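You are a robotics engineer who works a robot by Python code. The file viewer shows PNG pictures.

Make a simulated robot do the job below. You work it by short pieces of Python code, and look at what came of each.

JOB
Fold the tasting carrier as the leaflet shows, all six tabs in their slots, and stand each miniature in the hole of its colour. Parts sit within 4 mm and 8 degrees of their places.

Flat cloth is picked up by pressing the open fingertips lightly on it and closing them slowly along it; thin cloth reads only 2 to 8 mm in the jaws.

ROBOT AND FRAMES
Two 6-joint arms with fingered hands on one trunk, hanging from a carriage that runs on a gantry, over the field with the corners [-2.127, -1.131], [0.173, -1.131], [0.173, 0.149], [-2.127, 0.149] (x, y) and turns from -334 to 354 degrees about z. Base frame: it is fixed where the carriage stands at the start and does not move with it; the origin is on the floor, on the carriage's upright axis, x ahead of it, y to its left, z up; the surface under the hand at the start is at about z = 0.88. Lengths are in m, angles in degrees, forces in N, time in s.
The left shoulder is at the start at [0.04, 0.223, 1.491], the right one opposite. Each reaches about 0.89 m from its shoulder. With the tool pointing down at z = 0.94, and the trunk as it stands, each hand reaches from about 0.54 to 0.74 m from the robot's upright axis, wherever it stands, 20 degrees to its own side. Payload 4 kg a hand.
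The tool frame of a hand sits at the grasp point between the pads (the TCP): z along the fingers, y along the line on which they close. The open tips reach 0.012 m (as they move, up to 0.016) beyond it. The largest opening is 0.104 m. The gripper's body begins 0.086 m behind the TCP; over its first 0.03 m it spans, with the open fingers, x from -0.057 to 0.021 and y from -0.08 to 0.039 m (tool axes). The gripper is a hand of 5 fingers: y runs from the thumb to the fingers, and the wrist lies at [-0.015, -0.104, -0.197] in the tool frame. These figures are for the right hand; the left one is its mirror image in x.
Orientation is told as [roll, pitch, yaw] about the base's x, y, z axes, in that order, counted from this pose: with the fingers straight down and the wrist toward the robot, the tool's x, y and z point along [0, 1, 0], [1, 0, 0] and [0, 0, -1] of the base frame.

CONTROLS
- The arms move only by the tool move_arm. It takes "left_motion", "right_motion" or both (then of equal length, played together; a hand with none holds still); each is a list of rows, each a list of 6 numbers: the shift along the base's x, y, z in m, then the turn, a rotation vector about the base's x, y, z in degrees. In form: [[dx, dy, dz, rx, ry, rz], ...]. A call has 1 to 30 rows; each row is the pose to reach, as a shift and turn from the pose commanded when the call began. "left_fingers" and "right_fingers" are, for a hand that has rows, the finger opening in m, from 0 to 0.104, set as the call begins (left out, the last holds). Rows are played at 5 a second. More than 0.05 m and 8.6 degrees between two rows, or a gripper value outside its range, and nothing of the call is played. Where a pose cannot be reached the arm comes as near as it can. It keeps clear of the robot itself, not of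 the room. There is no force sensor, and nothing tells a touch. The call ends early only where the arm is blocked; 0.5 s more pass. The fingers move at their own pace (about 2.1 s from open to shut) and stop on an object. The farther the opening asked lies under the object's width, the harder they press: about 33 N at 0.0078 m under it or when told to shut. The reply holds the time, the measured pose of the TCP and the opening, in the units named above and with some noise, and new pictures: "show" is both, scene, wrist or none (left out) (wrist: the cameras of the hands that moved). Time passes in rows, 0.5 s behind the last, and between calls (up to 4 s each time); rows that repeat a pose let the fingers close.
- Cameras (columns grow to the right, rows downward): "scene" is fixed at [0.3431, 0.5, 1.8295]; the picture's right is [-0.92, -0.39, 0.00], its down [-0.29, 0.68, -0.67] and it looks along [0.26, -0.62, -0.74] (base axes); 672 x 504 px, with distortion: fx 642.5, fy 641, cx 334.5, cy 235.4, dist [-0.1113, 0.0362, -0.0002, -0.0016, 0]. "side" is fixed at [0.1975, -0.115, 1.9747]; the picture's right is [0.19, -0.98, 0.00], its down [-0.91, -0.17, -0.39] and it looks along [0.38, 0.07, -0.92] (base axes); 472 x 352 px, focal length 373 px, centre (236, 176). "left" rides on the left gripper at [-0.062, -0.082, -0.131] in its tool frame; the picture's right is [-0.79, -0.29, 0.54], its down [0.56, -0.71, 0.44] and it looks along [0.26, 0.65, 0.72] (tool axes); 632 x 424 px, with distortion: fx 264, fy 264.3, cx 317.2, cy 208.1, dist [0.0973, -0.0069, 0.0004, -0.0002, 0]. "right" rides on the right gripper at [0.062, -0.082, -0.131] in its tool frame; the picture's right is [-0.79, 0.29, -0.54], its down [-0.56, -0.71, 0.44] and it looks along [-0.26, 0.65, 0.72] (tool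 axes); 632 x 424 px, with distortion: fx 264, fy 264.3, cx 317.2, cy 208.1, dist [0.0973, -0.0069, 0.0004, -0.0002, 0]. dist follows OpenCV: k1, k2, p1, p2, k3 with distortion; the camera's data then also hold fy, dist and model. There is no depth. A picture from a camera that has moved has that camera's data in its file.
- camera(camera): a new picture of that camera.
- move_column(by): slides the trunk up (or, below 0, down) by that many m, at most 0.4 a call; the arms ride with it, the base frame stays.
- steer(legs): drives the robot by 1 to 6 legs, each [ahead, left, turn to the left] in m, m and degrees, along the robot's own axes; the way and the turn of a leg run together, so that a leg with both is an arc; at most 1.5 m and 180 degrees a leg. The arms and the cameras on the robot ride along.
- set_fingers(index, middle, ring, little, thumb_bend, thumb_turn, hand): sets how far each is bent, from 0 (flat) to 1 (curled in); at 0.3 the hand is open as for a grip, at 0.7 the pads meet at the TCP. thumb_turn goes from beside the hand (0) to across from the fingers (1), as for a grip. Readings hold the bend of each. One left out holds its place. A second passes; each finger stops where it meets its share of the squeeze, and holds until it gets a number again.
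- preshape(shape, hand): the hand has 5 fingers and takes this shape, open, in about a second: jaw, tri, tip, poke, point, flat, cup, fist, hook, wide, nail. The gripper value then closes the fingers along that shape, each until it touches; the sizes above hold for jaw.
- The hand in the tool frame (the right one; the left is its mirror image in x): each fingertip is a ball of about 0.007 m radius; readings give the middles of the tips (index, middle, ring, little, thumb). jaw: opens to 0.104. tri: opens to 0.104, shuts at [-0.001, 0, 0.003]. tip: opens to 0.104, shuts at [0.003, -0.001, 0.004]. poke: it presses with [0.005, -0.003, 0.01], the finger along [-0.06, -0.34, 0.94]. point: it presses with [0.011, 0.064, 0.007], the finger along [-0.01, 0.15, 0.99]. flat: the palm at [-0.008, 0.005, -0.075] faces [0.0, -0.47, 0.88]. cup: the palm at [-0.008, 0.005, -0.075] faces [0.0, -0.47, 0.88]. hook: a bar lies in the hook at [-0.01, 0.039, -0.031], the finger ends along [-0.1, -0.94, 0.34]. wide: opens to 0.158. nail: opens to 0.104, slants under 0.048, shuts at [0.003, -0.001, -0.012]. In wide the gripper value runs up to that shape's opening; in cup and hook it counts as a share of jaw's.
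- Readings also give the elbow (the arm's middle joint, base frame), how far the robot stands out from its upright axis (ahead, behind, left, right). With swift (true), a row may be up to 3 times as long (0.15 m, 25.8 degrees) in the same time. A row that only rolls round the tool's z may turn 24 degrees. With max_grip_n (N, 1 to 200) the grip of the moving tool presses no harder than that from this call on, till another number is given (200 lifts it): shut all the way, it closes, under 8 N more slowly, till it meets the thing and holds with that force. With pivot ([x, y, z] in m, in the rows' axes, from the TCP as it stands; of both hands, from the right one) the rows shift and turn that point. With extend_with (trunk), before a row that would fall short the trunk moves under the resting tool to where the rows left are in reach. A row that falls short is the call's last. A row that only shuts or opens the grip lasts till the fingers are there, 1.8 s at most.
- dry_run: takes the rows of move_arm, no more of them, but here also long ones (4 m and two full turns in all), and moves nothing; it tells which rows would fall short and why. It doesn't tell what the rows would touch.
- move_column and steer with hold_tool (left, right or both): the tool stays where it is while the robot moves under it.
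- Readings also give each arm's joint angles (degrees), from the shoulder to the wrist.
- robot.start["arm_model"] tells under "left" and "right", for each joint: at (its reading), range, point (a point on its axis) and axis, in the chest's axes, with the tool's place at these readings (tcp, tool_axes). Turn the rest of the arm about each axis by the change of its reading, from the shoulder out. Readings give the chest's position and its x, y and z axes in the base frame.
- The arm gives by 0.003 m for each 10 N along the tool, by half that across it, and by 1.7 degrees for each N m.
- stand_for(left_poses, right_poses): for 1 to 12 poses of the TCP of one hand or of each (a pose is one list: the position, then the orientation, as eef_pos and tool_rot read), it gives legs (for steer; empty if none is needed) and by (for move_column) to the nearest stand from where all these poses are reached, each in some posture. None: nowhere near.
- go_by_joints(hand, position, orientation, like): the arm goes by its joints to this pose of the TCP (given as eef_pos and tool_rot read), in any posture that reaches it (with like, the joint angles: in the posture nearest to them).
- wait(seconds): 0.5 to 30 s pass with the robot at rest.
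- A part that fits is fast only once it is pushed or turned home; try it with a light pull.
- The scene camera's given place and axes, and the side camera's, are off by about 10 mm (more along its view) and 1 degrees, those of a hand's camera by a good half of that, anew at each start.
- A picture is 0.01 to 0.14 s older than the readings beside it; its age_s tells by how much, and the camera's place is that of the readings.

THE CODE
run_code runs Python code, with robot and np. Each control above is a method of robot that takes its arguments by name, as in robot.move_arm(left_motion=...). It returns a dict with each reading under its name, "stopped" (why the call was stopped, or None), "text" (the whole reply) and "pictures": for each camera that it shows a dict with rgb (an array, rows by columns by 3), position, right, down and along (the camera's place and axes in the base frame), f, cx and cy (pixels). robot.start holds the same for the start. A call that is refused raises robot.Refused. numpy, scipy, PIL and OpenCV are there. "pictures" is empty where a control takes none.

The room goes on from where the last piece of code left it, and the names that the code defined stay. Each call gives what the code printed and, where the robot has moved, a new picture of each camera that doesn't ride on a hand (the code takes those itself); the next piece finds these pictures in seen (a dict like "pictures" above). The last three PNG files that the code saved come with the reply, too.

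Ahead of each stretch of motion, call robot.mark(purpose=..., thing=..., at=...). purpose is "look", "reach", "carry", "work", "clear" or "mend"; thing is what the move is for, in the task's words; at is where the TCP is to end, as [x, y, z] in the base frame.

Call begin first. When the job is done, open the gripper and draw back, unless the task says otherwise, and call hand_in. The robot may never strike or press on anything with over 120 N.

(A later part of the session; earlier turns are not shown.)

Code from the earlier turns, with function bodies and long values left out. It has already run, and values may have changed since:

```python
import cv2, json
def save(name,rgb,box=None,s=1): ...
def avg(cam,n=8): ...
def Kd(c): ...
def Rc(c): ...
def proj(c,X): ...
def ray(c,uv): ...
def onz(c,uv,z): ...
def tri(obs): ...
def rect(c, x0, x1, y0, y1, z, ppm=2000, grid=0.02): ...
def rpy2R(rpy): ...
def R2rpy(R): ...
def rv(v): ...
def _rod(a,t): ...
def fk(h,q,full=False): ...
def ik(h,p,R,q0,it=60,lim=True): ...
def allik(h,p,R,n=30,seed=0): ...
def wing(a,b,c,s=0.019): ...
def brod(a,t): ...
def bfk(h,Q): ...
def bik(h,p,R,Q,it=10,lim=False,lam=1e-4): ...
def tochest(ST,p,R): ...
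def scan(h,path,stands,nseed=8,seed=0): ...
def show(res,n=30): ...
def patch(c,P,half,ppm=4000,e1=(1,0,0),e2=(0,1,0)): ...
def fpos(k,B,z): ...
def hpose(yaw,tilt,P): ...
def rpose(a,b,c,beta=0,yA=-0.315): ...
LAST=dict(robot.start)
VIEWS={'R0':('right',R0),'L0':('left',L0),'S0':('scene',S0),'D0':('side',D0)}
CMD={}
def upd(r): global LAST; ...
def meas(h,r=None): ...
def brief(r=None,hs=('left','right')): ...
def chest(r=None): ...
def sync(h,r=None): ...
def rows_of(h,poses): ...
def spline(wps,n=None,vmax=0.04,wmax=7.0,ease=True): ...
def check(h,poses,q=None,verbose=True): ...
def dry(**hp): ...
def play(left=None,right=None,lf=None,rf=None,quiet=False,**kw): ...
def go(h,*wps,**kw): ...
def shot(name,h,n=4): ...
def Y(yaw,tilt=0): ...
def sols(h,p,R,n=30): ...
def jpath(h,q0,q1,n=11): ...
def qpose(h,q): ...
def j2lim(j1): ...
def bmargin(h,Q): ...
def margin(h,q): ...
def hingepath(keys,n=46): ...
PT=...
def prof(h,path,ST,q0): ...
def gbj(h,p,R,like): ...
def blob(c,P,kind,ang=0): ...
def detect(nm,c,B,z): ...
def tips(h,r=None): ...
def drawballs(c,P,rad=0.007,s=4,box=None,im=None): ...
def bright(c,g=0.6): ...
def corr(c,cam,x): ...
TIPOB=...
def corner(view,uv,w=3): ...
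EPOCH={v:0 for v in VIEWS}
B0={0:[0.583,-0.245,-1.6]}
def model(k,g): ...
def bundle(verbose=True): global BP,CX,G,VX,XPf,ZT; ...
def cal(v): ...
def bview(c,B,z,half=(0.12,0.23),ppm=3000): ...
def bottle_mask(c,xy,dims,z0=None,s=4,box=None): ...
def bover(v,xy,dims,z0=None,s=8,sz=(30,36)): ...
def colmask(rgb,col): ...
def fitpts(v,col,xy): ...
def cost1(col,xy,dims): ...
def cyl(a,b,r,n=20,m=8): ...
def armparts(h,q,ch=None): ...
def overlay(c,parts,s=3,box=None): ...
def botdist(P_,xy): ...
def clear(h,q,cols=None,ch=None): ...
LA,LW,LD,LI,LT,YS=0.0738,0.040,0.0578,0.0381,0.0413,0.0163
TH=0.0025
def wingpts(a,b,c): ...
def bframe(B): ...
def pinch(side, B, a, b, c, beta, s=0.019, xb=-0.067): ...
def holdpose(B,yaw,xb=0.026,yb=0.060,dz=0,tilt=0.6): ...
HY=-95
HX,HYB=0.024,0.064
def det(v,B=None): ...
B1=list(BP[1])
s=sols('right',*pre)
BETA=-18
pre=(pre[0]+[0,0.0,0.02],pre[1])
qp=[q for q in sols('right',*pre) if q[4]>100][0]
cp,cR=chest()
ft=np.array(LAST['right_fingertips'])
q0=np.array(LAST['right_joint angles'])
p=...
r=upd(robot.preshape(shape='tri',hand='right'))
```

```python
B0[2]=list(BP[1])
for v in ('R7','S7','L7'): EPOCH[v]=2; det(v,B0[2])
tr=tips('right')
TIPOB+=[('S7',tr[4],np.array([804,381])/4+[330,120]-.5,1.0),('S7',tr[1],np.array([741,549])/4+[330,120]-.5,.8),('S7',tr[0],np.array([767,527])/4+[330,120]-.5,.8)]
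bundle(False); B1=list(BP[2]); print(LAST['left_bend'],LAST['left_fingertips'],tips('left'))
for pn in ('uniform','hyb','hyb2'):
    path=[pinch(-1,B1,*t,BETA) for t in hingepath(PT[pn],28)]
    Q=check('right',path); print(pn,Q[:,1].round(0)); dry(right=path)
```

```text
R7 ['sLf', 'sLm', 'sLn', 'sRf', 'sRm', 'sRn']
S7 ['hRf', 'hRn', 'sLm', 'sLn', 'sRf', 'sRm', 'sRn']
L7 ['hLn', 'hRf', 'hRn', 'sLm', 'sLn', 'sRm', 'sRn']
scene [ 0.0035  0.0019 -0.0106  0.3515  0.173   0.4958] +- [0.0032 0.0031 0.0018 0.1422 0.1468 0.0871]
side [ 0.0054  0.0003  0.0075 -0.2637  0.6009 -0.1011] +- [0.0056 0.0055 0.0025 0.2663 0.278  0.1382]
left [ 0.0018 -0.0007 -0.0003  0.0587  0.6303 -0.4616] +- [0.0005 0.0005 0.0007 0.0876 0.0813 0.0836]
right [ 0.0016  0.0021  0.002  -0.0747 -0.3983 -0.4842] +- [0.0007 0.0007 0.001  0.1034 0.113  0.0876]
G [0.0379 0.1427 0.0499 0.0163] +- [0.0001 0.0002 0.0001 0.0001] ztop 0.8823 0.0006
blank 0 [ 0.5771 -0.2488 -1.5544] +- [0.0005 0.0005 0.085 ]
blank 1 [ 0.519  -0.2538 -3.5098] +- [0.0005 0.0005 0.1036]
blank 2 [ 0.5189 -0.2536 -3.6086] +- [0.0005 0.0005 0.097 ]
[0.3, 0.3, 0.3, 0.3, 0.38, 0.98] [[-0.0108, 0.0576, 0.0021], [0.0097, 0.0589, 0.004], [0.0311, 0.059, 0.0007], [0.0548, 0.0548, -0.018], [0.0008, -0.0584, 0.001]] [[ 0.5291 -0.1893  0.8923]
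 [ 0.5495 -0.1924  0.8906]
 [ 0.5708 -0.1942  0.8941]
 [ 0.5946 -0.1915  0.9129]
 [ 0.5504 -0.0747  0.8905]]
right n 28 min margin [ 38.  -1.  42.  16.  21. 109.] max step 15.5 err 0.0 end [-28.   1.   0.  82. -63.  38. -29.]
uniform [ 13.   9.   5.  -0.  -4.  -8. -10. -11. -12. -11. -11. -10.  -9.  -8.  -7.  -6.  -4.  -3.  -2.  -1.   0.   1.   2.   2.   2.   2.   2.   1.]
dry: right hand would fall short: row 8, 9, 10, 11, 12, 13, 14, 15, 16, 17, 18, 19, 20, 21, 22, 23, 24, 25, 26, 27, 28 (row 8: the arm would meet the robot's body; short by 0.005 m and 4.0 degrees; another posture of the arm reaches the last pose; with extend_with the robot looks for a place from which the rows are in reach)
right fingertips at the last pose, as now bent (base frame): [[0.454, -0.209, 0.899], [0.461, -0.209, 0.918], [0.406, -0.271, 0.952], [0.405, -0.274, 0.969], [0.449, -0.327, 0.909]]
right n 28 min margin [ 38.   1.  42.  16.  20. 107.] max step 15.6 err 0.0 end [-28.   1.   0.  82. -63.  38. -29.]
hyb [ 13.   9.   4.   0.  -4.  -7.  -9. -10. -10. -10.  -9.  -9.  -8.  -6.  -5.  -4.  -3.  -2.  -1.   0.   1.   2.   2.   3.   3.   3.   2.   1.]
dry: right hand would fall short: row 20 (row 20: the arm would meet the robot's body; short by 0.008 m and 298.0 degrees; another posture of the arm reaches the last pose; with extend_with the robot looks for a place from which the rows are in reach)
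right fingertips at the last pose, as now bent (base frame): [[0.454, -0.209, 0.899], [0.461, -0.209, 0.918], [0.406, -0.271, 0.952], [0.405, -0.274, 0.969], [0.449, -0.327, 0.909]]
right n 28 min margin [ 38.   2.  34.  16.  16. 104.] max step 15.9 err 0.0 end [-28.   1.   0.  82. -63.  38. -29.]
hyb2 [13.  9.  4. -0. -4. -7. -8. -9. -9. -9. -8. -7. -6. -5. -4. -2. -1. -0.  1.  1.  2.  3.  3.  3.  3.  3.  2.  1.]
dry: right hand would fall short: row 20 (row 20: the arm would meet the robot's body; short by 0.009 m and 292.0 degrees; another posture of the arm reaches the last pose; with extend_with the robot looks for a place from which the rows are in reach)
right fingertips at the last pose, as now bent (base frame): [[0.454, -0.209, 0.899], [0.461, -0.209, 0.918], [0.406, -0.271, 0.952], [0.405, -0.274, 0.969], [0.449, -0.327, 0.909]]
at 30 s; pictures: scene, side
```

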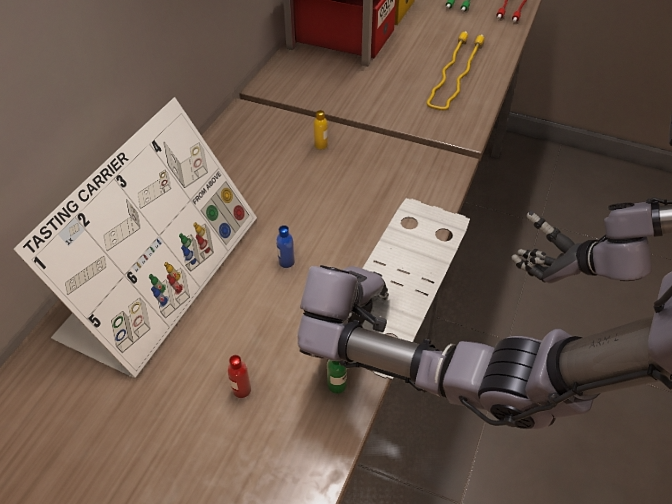

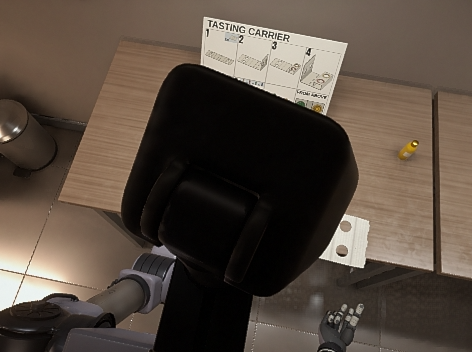

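```python
SP,XB=0.018,-0.065
def rp(a,b,c,dx=0): return pinch(-1,B1,a,b,c,BETA,SP,XB+dx)
p=rp(0,0,0,-0.028)
pa=go('right',p,n=8); check('right',pa)
robot.mark(purpose='reach',thing='right wing of the tasting carrier',at=rp(0,0,0)[0].tolist())
play(right=pa,rf=0.024); print(LAST['right_fingertips'],LAST['right_bend']); print(tips('right'))
def snap(n,hs=('right','left','scene'),ep=None,k=4):
    for h in hs:
        nm=h[0].upper()+str(n); VIEWS[nm]=(h,avg(h,k))
        if ep is not None: EPOCH[nm]=ep
snap(8,ep=2)
def poly(im,c,P_,s,col=(255,0,0),closed=True):
    Pn=np.array(P_); Pn=np.vstack([Pn,Pn[:1]]) if closed else Pn
    X=np.vstack([a+(b-a)*np.linspace(0,1,12)[:,None] for a,b in zip(Pn[:-1],Pn[1:])])
    ok=((X-c['position'])@Rc(c)[2])/np.linalg.norm(X-c['position'],axis=1)>0.45
    uv=((proj(c,X)+.5)*s)
    for i in range(len(X)-1):
        if ok[i] and ok[i+1]: cv2.line(im,tuple((uv[i]*16).astype(int)),tuple((uv[i+1]*16).astype(int)),col,1,cv2.LINE_AA,4)
def carrier(B,angR=(0,0,0),angL=(0,0,0),off=0):
    o,Rb=bframe(B); W=lambda x,y,z:o+Rb@np.array([x,y,z]); out=[]
    out.append([W(-.075,-LA,off),W(.075,-LA,off),W(.075,LA,off),W(-.075,LA,off)])
    for sd in (-1,1):
        for x in (-.05,0,.05): out.append([W(x+dx,sd*YS+dy,TH/2) for dx,dy in ((-.0127,-.0019),(.0127,-.0019),(.0127,.0019),(-.0127,.0019))])
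    for sd,an in ((-1,angR),(1,angL)):
        Bp,Cp,d=wingpts(*an); F=lambda x,z:W(x,sd*(LA+z.real),z.imag)
        n1=1j*Bp/LW*off; n2=1j*(Cp-Bp)/LD*off; n3=1j*d*off
        out.append([F(-.075,0j+n1),F(.075,0j+n1),F(.075,Bp+n1),F(-.075,Bp+n1)]); out.append([F(-.075,Bp+n2),F(.075,Bp+n2),F(.075,Cp+n2),F(-.075,Cp+n2)])
        e=[F(-.075,Cp+n3),F(-.072,Cp+LI*d+n3)]
        for x in (-.05,0,.05): e+=[F(x-.012,Cp+LI*d+n3),F(x-.010,Cp+LT*d+n3),F(x+.010,Cp+LT*d+n3),F(x+.012,Cp+LI*d+n3)]
        out.append(e+[F(.072,Cp+LI*d+n3),F(.075,Cp+n3)])
        for x in (-G[0],G[0]): out.append([F(x+.018*np.cos(t),(Bp+Cp)/2+(Cp-Bp)/LD*.018*np.sin(t)+n2) for t in np.linspace(0,2*np.pi,13)[:-1]])
    return out
def view(v,polys=(),balls=None,s=2,box=None,g=0.8):
    c=cal(v); im=cv2.resize(np.clip(bright(c,g)['rgb'],0,255).astype(np.uint8),None,fx=s,fy=s,interpolation=cv2.INTER_CUBIC)
    for P_ in polys: poly(im,c,P_,s)
    if balls is not None: drawballs(c,balls,s=s,im=im)
    return im if box is None else im[box[1]*s:box[3]*s,box[0]*s:box[2]*s]
save('a.png',view('R8',carrier(B1,off=TH/2),tips('right')))
save('b.png',view('S8',carrier(B1,off=TH/2),tips('right'),5,(360,170,600,340)))
```

```text
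right n 8 min margin [ 19.  24.  32.  19.  88. 102.] max step 2.5 err 0.0 end [-32.  13.   0. 102. 145.  27.  58.]
t 33.5 stopped None chest [0.0882, -0.0997, 1.4626] [0.0867, -0.1056, -0.2]
  left [0.5448, -0.1327, 0.8932] [0.5, -1.4, -94.8] open 0.0936 q [19.8, -10.5, 0.0, 55.6, -150.8, 77.8, 81.9]  err mm [ 4.7 -0.   4.1] deg [-0.8 -0.4  0.2]
  right [0.4143, -0.4372, 0.8812] [-139.9, 89.9, 18.5] open 0.0236 q [-32.6, 13.2, 0.0, 102.8, 145.5, 27.2, 58.4]  err mm [ 0.1 -0.3  0.2] deg [ 0.  -0.1  0. ]
[[0.0076, 0.02, 0.0045], [-0.0101, 0.0196, 0.0039], [-0.0264, -0.0065, -0.0551], [-0.042, -0.0095, -0.0616], [-0.0005, -0.0204, 0.0036]] [0.61, 0.61, 0.95, 0.96, 0.61, 1.0]
[[ 0.4157 -0.4459  0.8612]
 [ 0.4217 -0.4292  0.8616]
 [ 0.3728 -0.3924  0.8877]
 [ 0.3725 -0.3755  0.8907]
 [ 0.4178 -0.4381  0.9016]]
at 39 s; pictures: scene, side, a.png, b.png
```

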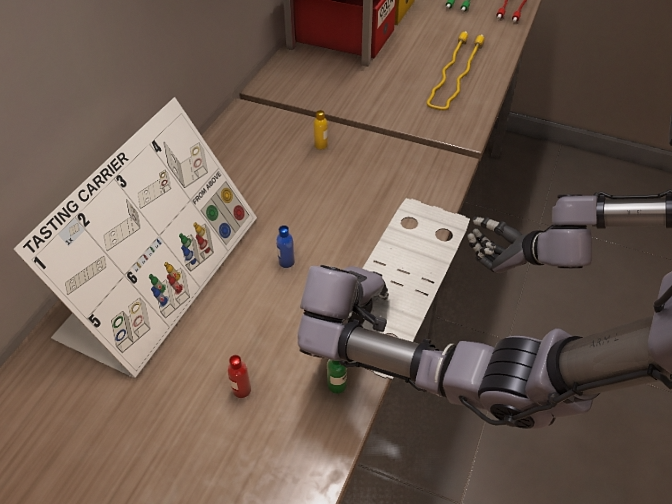

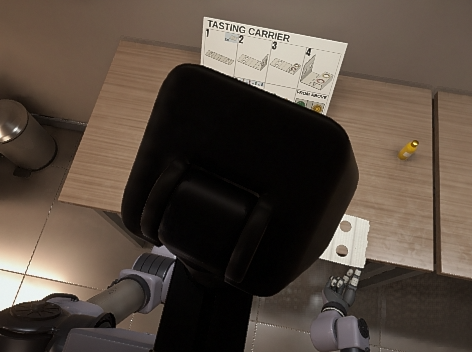

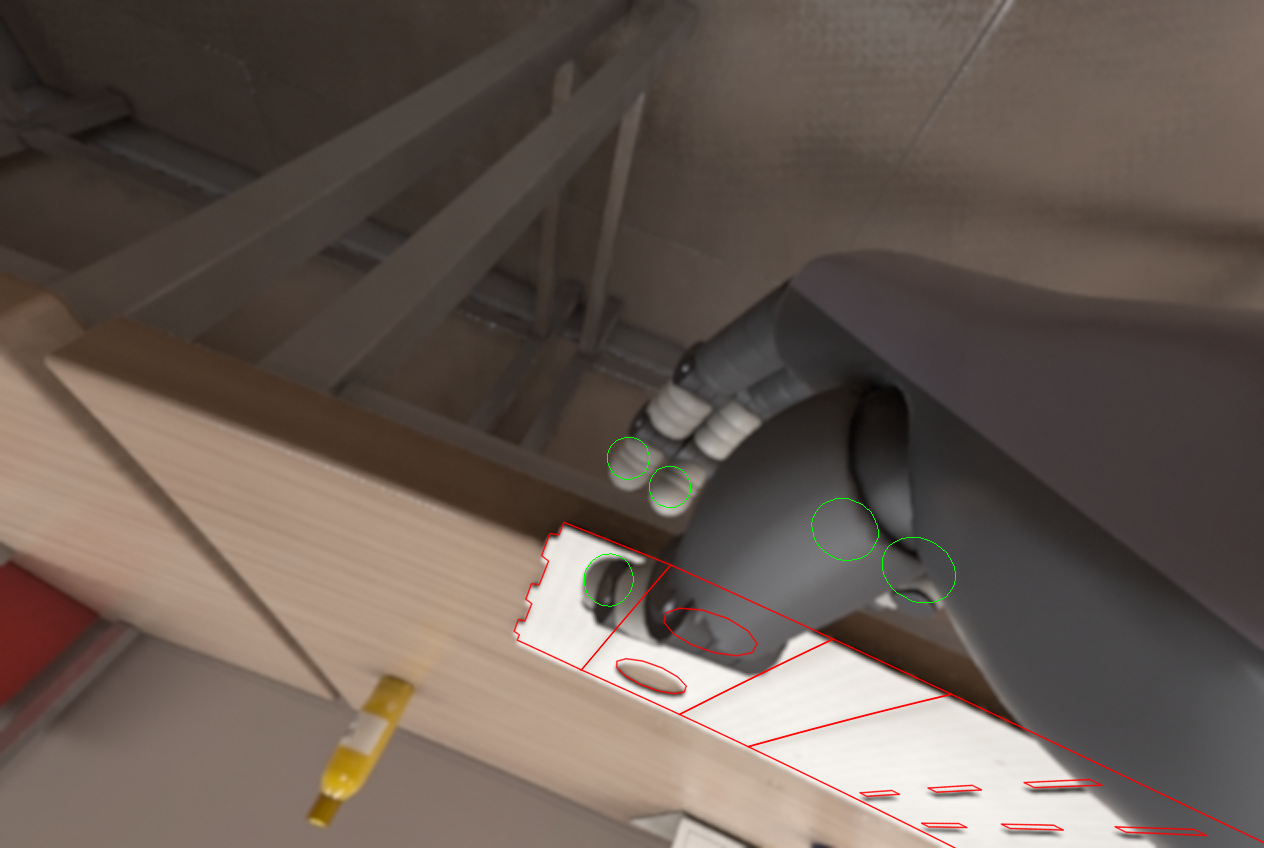

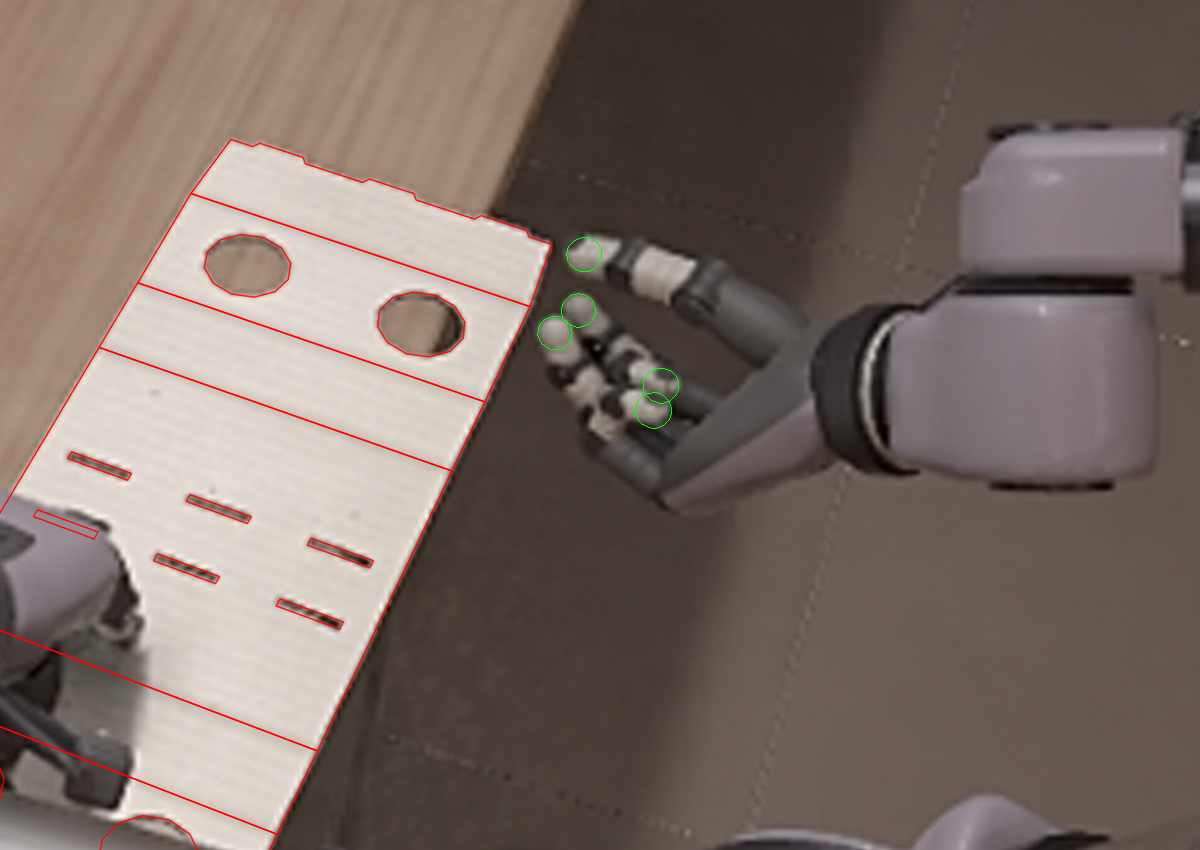

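```python
pl=(CMD['left'][0]+np.array([0.004,0,-0.0008]),CMD['left'][1])
play(right=go('right',rp(0,0,0),n=4),left=go('left',pl,n=4))
play(right=[CMD['right']]*2,rf=0.0); print(LAST['right_fingertips'],LAST['right_bend']); print(tips('right')); print(tips('left'),LAST['left_bend'])
snap(9,ep=2)
save('a.png',view('R9',carrier(B1,off=TH/2),tips('right'),4,(220,180,480,380)))
save('b.png',view('S9',carrier(B1,off=TH/2),tips('right'),5,(360,170,600,340)))
```

```text
t 41.7 stopped None chest [0.0878, -0.0995, 1.4627] [0.0866, -0.1056, -0.2]
  left [0.5454, -0.1332, 0.8932] [0.3, -1.3, -95.1] open 0.0936 q [20.4, -10.5, 0.0, 54.7, -150.8, 77.8, 81.8]  err mm [ 1.3 -0.5  4.9] deg [-0.7 -0.2 -0.1]
  right [0.4421, -0.4378, 0.8802] [-134.1, 90.0, 24.4] open 0.0236 q [-28.3, 13.2, 0.0, 100.0, 148.5, 27.8, 55.2]  err mm [-0.   0.9 -0.8] deg [ 0.  -0.   0.1]
t 43.7 stopped None chest [0.0879, -0.0998, 1.4627] [0.0867, -0.1056, -0.2]
  left [0.5463, -0.134, 0.8923] [0.3, -1.1, -95.1] open 0.0941 q [20.4, -10.5, 0.0, 54.7, -151.0, 77.8, 81.8]  err mm [ 2.2 -1.3  4. ] deg [-0.5 -0.3 -0.1]
  right [0.4406, -0.4382, 0.8806] [-146.6, 89.9, 11.9] open 0.0 q [-28.4, 13.3, 0.0, 100.1, 148.7, 27.9, 55.1]  err mm [-1.5  0.5 -0.4] deg [ 0.  -0.1  0.1]
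[[0.0064, 0.0046, 0.0034], [-0.011, 0.0052, 0.003], [-0.0257, -0.0073, -0.0602], [-0.0417, -0.0103, -0.065], [-0.0009, -0.0066, 0.0033]] [0.7, 0.71, 0.98, 0.99, 0.72, 1.0]
[[ 0.4414 -0.4454  0.876 ]
 [ 0.4474 -0.4291  0.8754]
 [ 0.394  -0.3922  0.8878]
 [ 0.3954 -0.3756  0.8908]
 [ 0.444  -0.4386  0.8872]]
[[ 0.5304 -0.1904  0.8912]
 [ 0.5508 -0.1941  0.8905]
 [ 0.572  -0.1955  0.8929]
 [ 0.5959 -0.1931  0.9116]
 [ 0.551  -0.0778  0.889 ]] [0.3, 0.3, 0.3, 0.3, 0.38, 0.98]
at 49 s; pictures: scene, side, a.png, b.png
```

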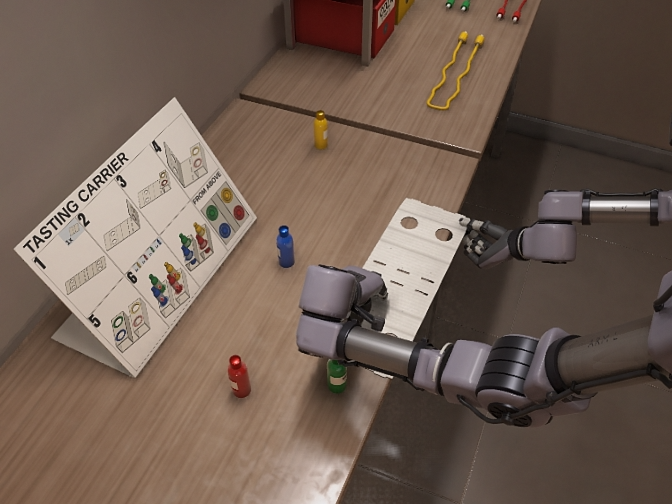

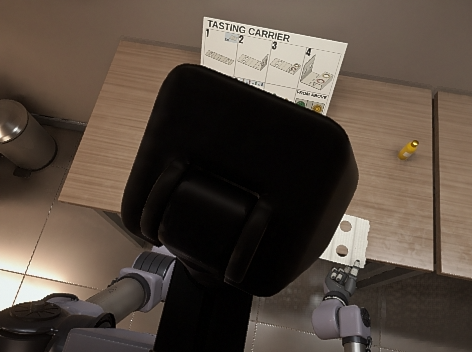

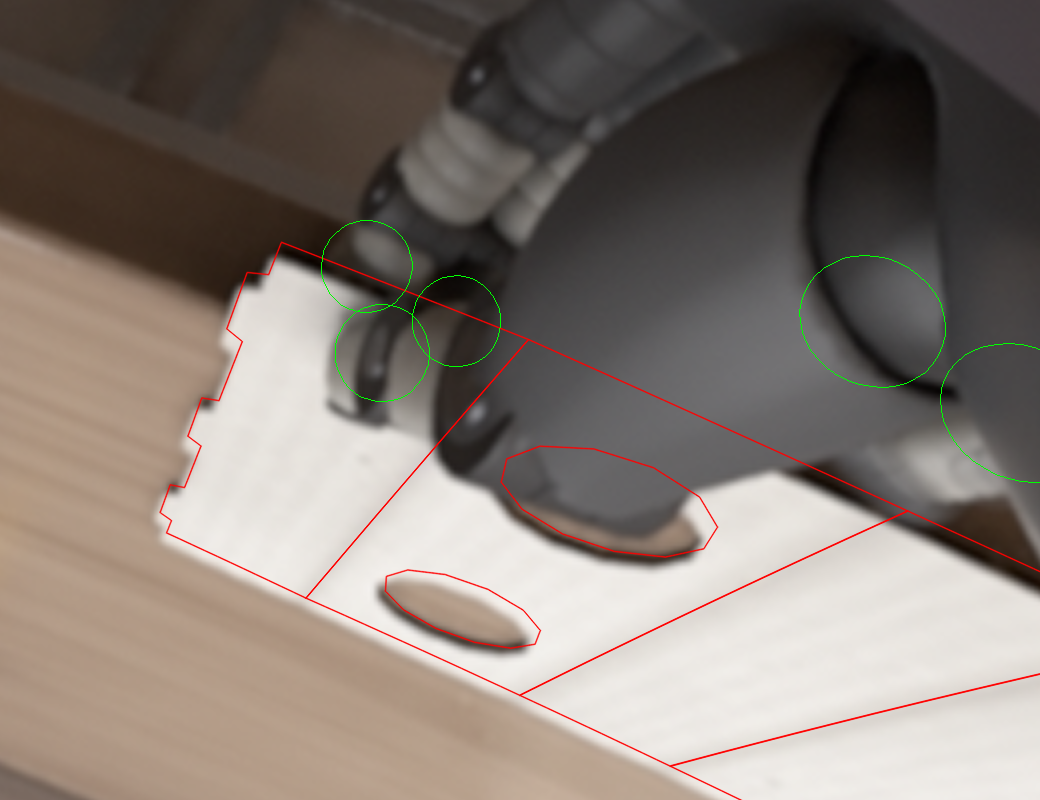

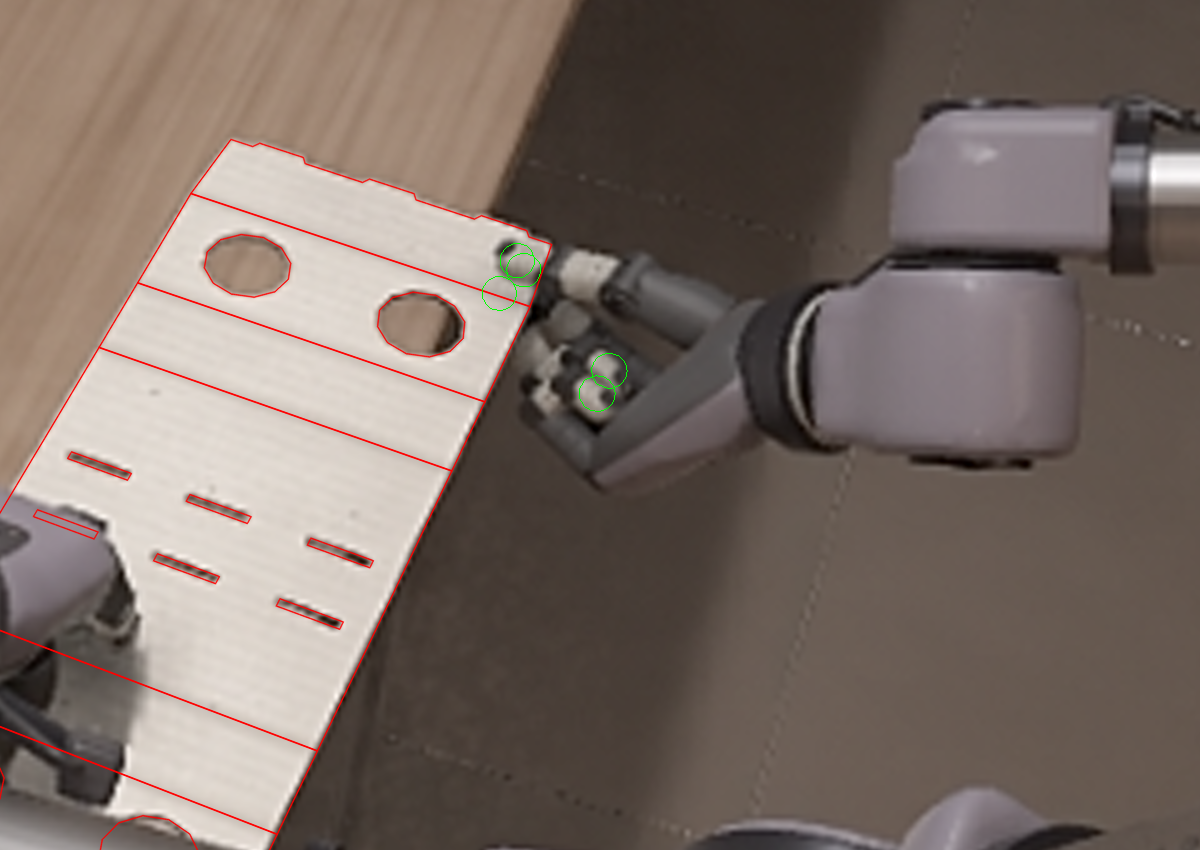

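```python
def hp(keys,step=6.0):
    K=np.array(keys,float); d=np.abs(np.diff(K.sum(1)))+0.2*np.abs(np.diff(K,axis=0)).sum(1); s=np.r_[0,np.cumsum(d)]
    n=int(np.ceil(abs(K[-1].sum()-K[0].sum())/step))+1; w=np.ones(n); w[0]=w[-1]=0.5
    t=np.cumsum(w)/w.sum()*s[-1]
    return np.stack([np.interp(t,s,K[:,i]) for i in range(3)],1)
H=hp([(0,0,0),(10,16,24),(16,24,33)],5.5)
pa=[rp(*t) for t in H]; check('right',pa)
robot.mark(purpose='work',thing='right wing of the tasting carrier',at=rp(90,90,90)[0].tolist())
play(right=pa); ANG=H[-1]; print(LAST['right_fingertips'],LAST['right_bend'])
snap(10,ep=2)
save('a.png',np.hstack([view('R10',carrier(B1,ANG,off=TH/2),None,2,(200,150,560,424)),view('L10',carrier(B1,ANG,off=TH/2),None,2,(150,0,510,274))]))
save('b.png',view('S10',carrier(B1,ANG,off=TH/2),None,5,(360,170,600,340)))
```

```text
right n 15 min margin [ 38.   1.  43.  19.  60. 107.] max step 8.2 err 0.0 end [-19. -10.   0.  79.  50.  55.  65.]
t 52.5 stopped None chest [0.0879, -0.1001, 1.4627] [0.0866, -0.1056, -0.2]
  left [0.5471, -0.1351, 0.8931] [0.4, -1.4, -95.2] open 0.0937 q [20.5, -10.4, 0.0, 54.5, -150.7, 77.6, 81.6]  err mm [ 3.  -2.4  4.8] deg [-0.8 -0.3 -0.2]
  right [0.4443, -0.4117, 0.9486] [108.1, 17.2, -93.9] open 0.0 q [-20.0, -10.4, 0.0, 80.4, 50.4, 55.0, 64.4]  err mm [ 0.4 -0.8  2.2] deg [ 0.2 -0.1 -0.3]
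[[0.0061, 0.0071, 0.0042], [-0.0101, 0.0038, 0.0016], [-0.0272, -0.0039, -0.0656], [-0.0428, -0.0066, -0.0713], [0.0019, -0.0051, 0.0018]] [0.7, 0.71, 1.0, 1.0, 0.72, 1.0]
at 58 s; pictures: scene, side, a.png, b.png
```

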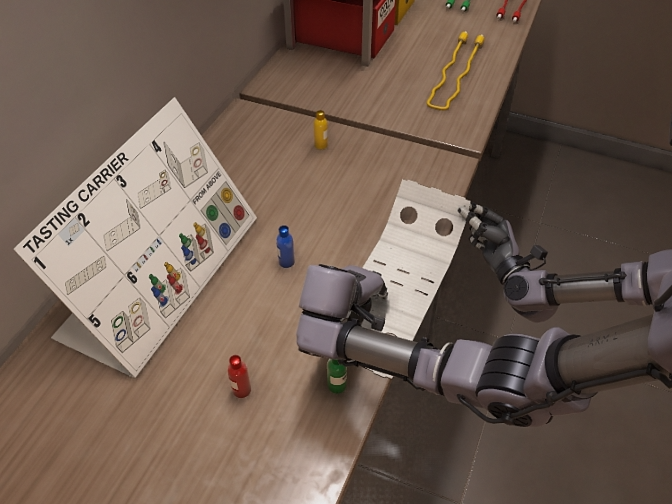

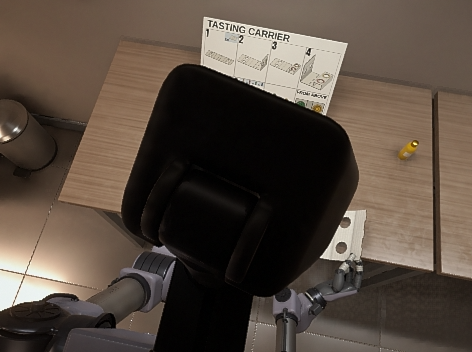

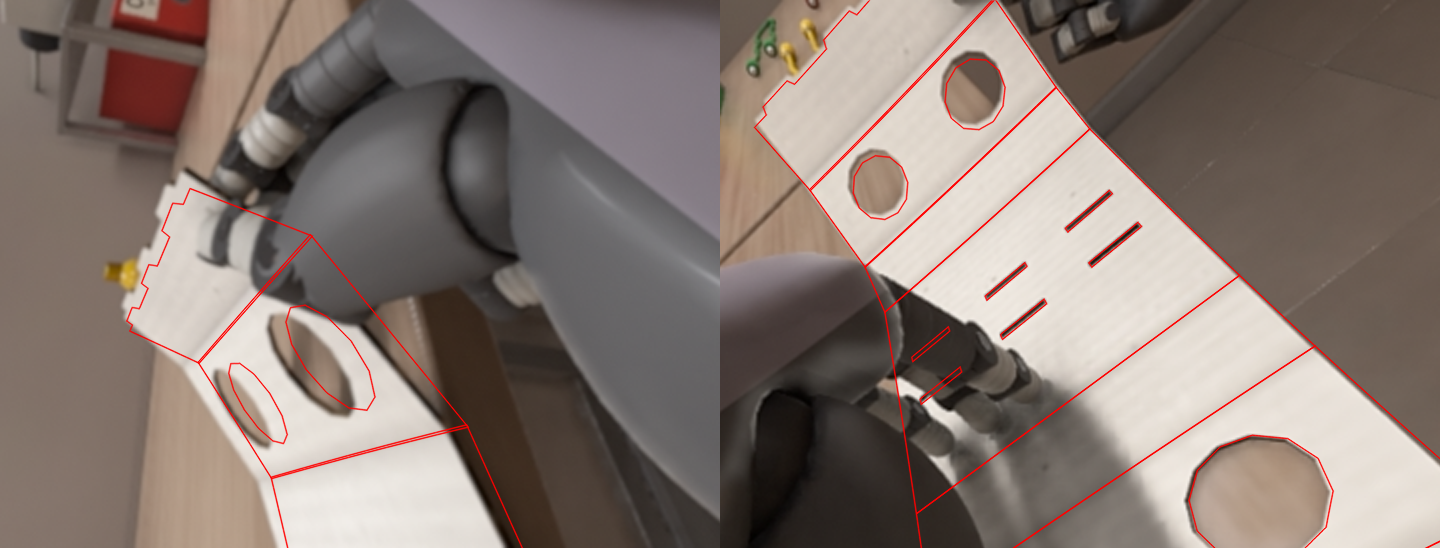

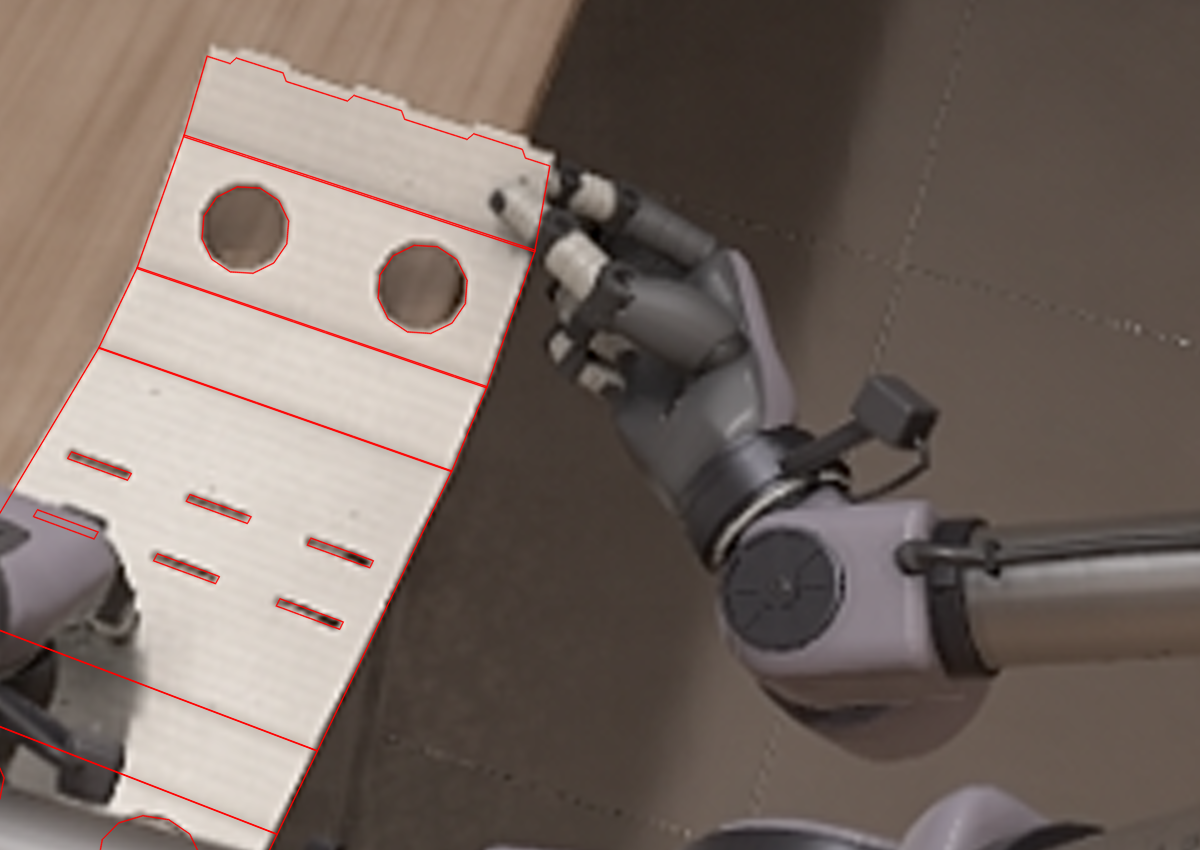

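```python
H=hp([tuple(ANG),(33,48,66),(58,62,88)],6.0)
pa=[rp(*t) for t in H]; Q=check('right',pa); print(Q[:,1].round(1))
r=dry(right=pa)
if 'short' not in r['text']:
    play(right=pa); ANG=H[-1]; print(LAST['right_fingertips'],LAST['right_bend'])
    snap(11,ep=2)
    save('a.png',np.hstack([view('R11',carrier(B1,ANG),None,2,(150,100,510,424)),view('L11',carrier(B1,ANG),None,2,(150,0,510,324))]))
    save('b.png',view('S11',carrier(B1,ANG),None,5,(340,170,580,340)))
```

```text
right n 24 min margin [ 47.   1.  40. 117.  19. 107.] max step 4.4 err 0.0 end [-18.   3.   0.  60. -26.  77.  -8.]
[-10.3 -10.3 -10.1  -9.7  -9.3  -8.8  -8.2  -7.5  -6.9  -6.2  -5.5  -4.7  -4.   -3.3  -2.6  -1.9  -1.3  -0.6   0.1   0.7   1.3   1.9   2.4   2.7]
dry: every row is in reach
right fingertips at the last pose, as now bent (base frame): [[0.453, -0.29, 0.959], [0.456, -0.305, 0.965], [0.394, -0.339, 0.975], [0.393, -0.355, 0.98], [0.453, -0.301, 0.952]]
t 65.1 stopped None chest [0.0883, -0.0996, 1.4626] [0.0867, -0.1056, -0.2]
  left [0.547, -0.1341, 0.893] [0.3, -1.4, -95.1] open 0.0935 q [20.5, -10.4, 0.0, 54.4, -150.6, 77.7, 81.7]  err mm [ 2.9 -1.4  4.7] deg [-0.8 -0.2 -0.1]
  right [0.4515, -0.3008, 0.9564] [-72.0, -62.3, 86.1] open 0.0 q [-18.0, 2.8, 0.0, 61.0, -25.3, 77.1, -7.6]  err mm [ 0.6 -1.2 -0.1] deg [ 0.3 -0.  -0.3]
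[[0.0061, 0.0071, 0.0042], [-0.0092, 0.0044, 0.0026], [-0.0272, -0.0039, -0.0656], [-0.0428, -0.0066, -0.0713], [-0.0011, -0.005, 0.0029]] [0.7, 0.71, 1.0, 1.0, 0.72, 1.0]
at 70 s; pictures: scene, side, a.png, b.png
```

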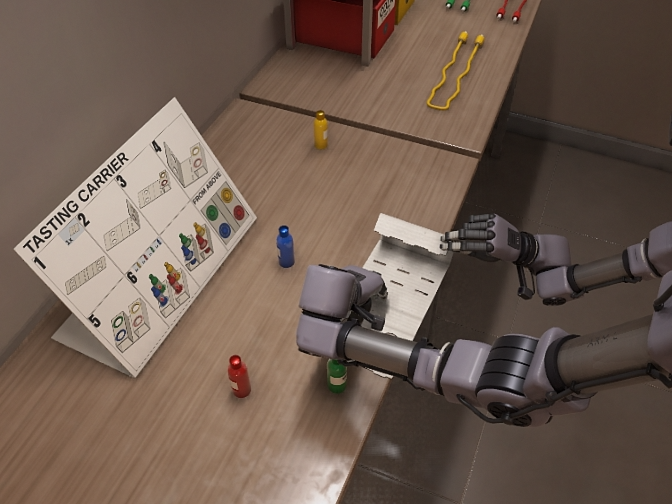

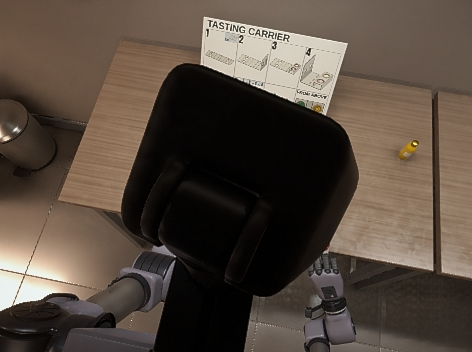

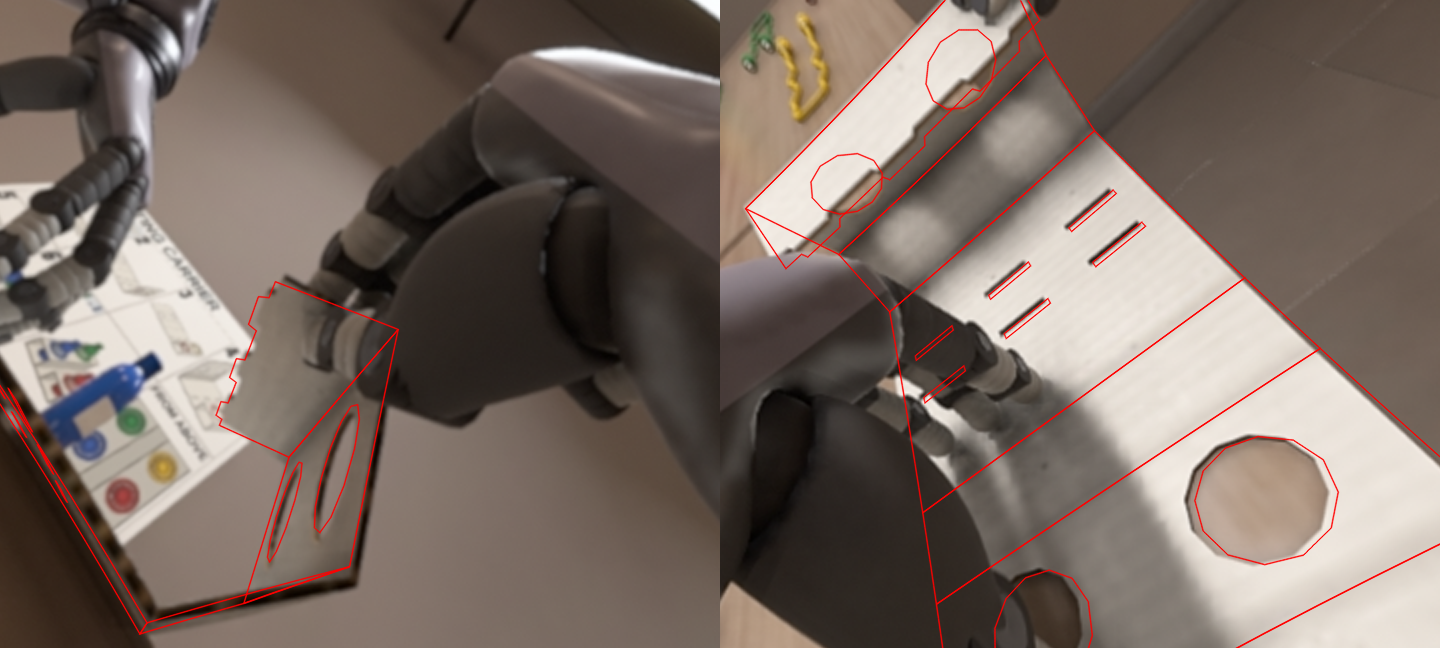

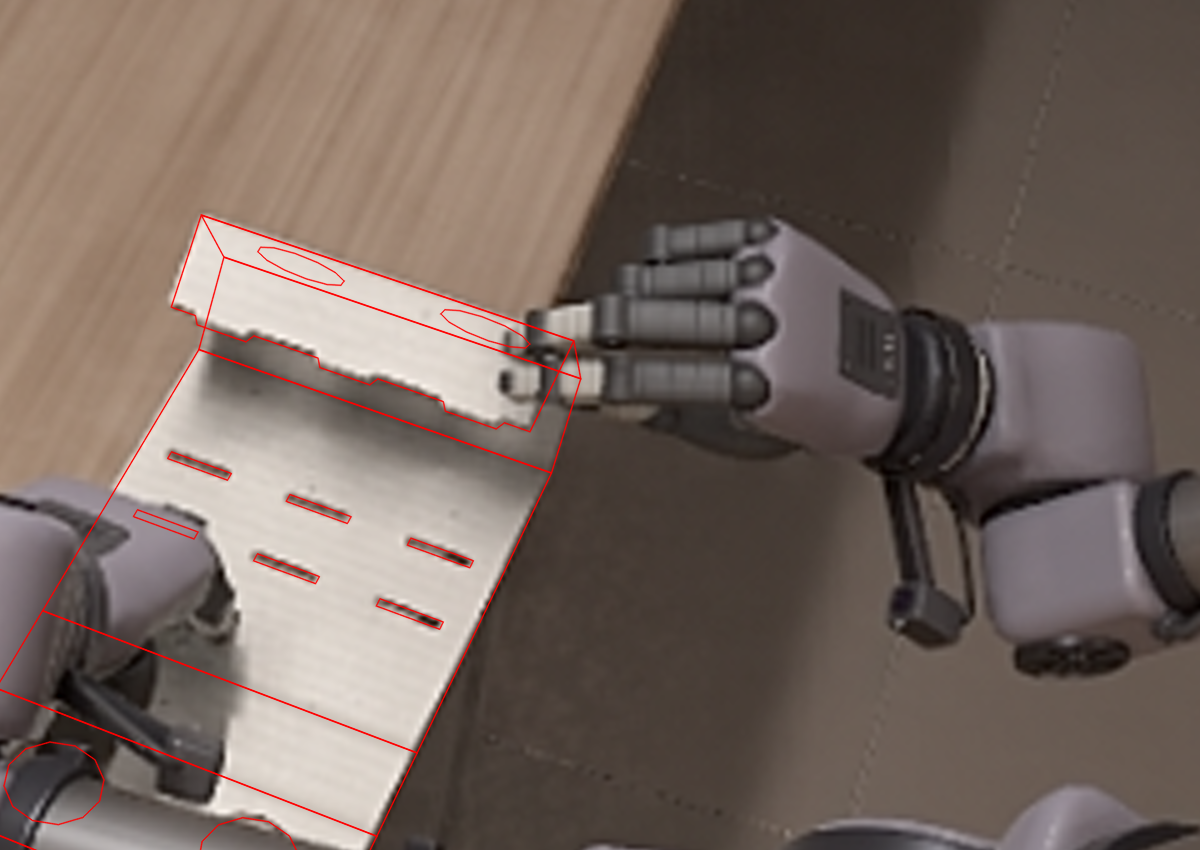

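```python
def wik(uT,zT,phi):
    d=np.exp(1j*np.radians(phi)); C=complex(uT,zT)-LT*d; r=abs(C)
    b=np.arccos((r*r-LW**2-LD**2)/(2*LW*LD)); a=np.angle(C)-np.arctan2(LD*np.sin(b),LW+LD*np.cos(b))
    a,b=np.degrees([a,b]); return a,b,phi-a-b
US=-(LA-YS)
A1=wik(US,0.0075,270); print(A1,wik(US,-0.0013,270))
H=hp([tuple(ANG),(80,71,99),A1],5.0)
for t in H[-6:]: 
    Bp,Cp,d=wingpts(*t); print(t.round(1),np.round(Cp+LT*d,4))
pa=[rp(*t) for t in H]; Q=check('right',pa)
r=dry(right=pa)
if 'short' not in r['text']:
    play(right=pa); ANG=H[-1]; print(LAST['right_fingertips'],LAST['right_bend'])
    snap(12,ep=2,k=6)
    save('a.png',view('R12',carrier(B1,ANG),None,5,(200,180,460,400)))
    save('c.png',view('L12',carrier(B1,ANG),None,5,(160,0,420,200)))
    save('b.png',view('S12',carrier(B1,ANG),None,8,(350,210,510,320)))
```

```text
(np.float64(90.53585709437952), np.float64(80.70509856059233), np.float64(98.75904434502813)) (np.float64(89.57027764062359), np.float64(90.42860715775505), np.float64(90.00111520162135))
[79.3 70.7 98.6] (-0.0577+0.0298j)
[81.8 72.6 99. ] (-0.0582+0.025j)
[84.3 74.9 98.9] (-0.0586+0.0199j)
[86.8 77.2 98.8] (-0.0584+0.0149j)
[89.3 79.6 98.8] (-0.0579+0.0099j)
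[90.5 80.7 98.8] (-0.0575+0.0075j)
right n 14 min margin [ 39.  12.  59. 100.  39. 143.] max step 3.6 err 0.0 end [-27.   1.   0.  82. -64.  38. -29.]
dry: every row is in reach
right fingertips at the last pose, as now bent (base frame): [[0.454, -0.26, 0.905], [0.459, -0.261, 0.92], [0.398, -0.266, 0.958], [0.398, -0.269, 0.975], [0.455, -0.272, 0.911]]
t 75.5 stopped None chest [0.0882, -0.0997, 1.4626] [0.0867, -0.1056, -0.2]
  left [0.5469, -0.1345, 0.8929] [0.3, -1.3, -95.0] open 0.094 q [20.5, -10.5, 0.0, 54.5, -150.8, 77.6, 81.8]  err mm [ 2.8 -1.8  4.6] deg [-0.7 -0.2  0. ]
  right [0.4543, -0.2645, 0.9116] [-72.3, 0.0, 86.4] open 0.0 q [-27.6, 1.2, 0.0, 82.5, -64.0, 37.7, -29.1]  err mm [ 1.3  1.2 -0.2] deg [-0.  -0.3  0. ]
[[0.0062, 0.0067, 0.0028], [-0.0102, 0.0037, 0.0031], [-0.0272, -0.0039, -0.0656], [-0.0428, -0.0066, -0.0713], [-0.0005, -0.0063, 0.0036]] [0.7, 0.71, 1.0, 1.0, 0.72, 1.0]
at 83 s; pictures: scene, side, a.png, c.png, b.png
```

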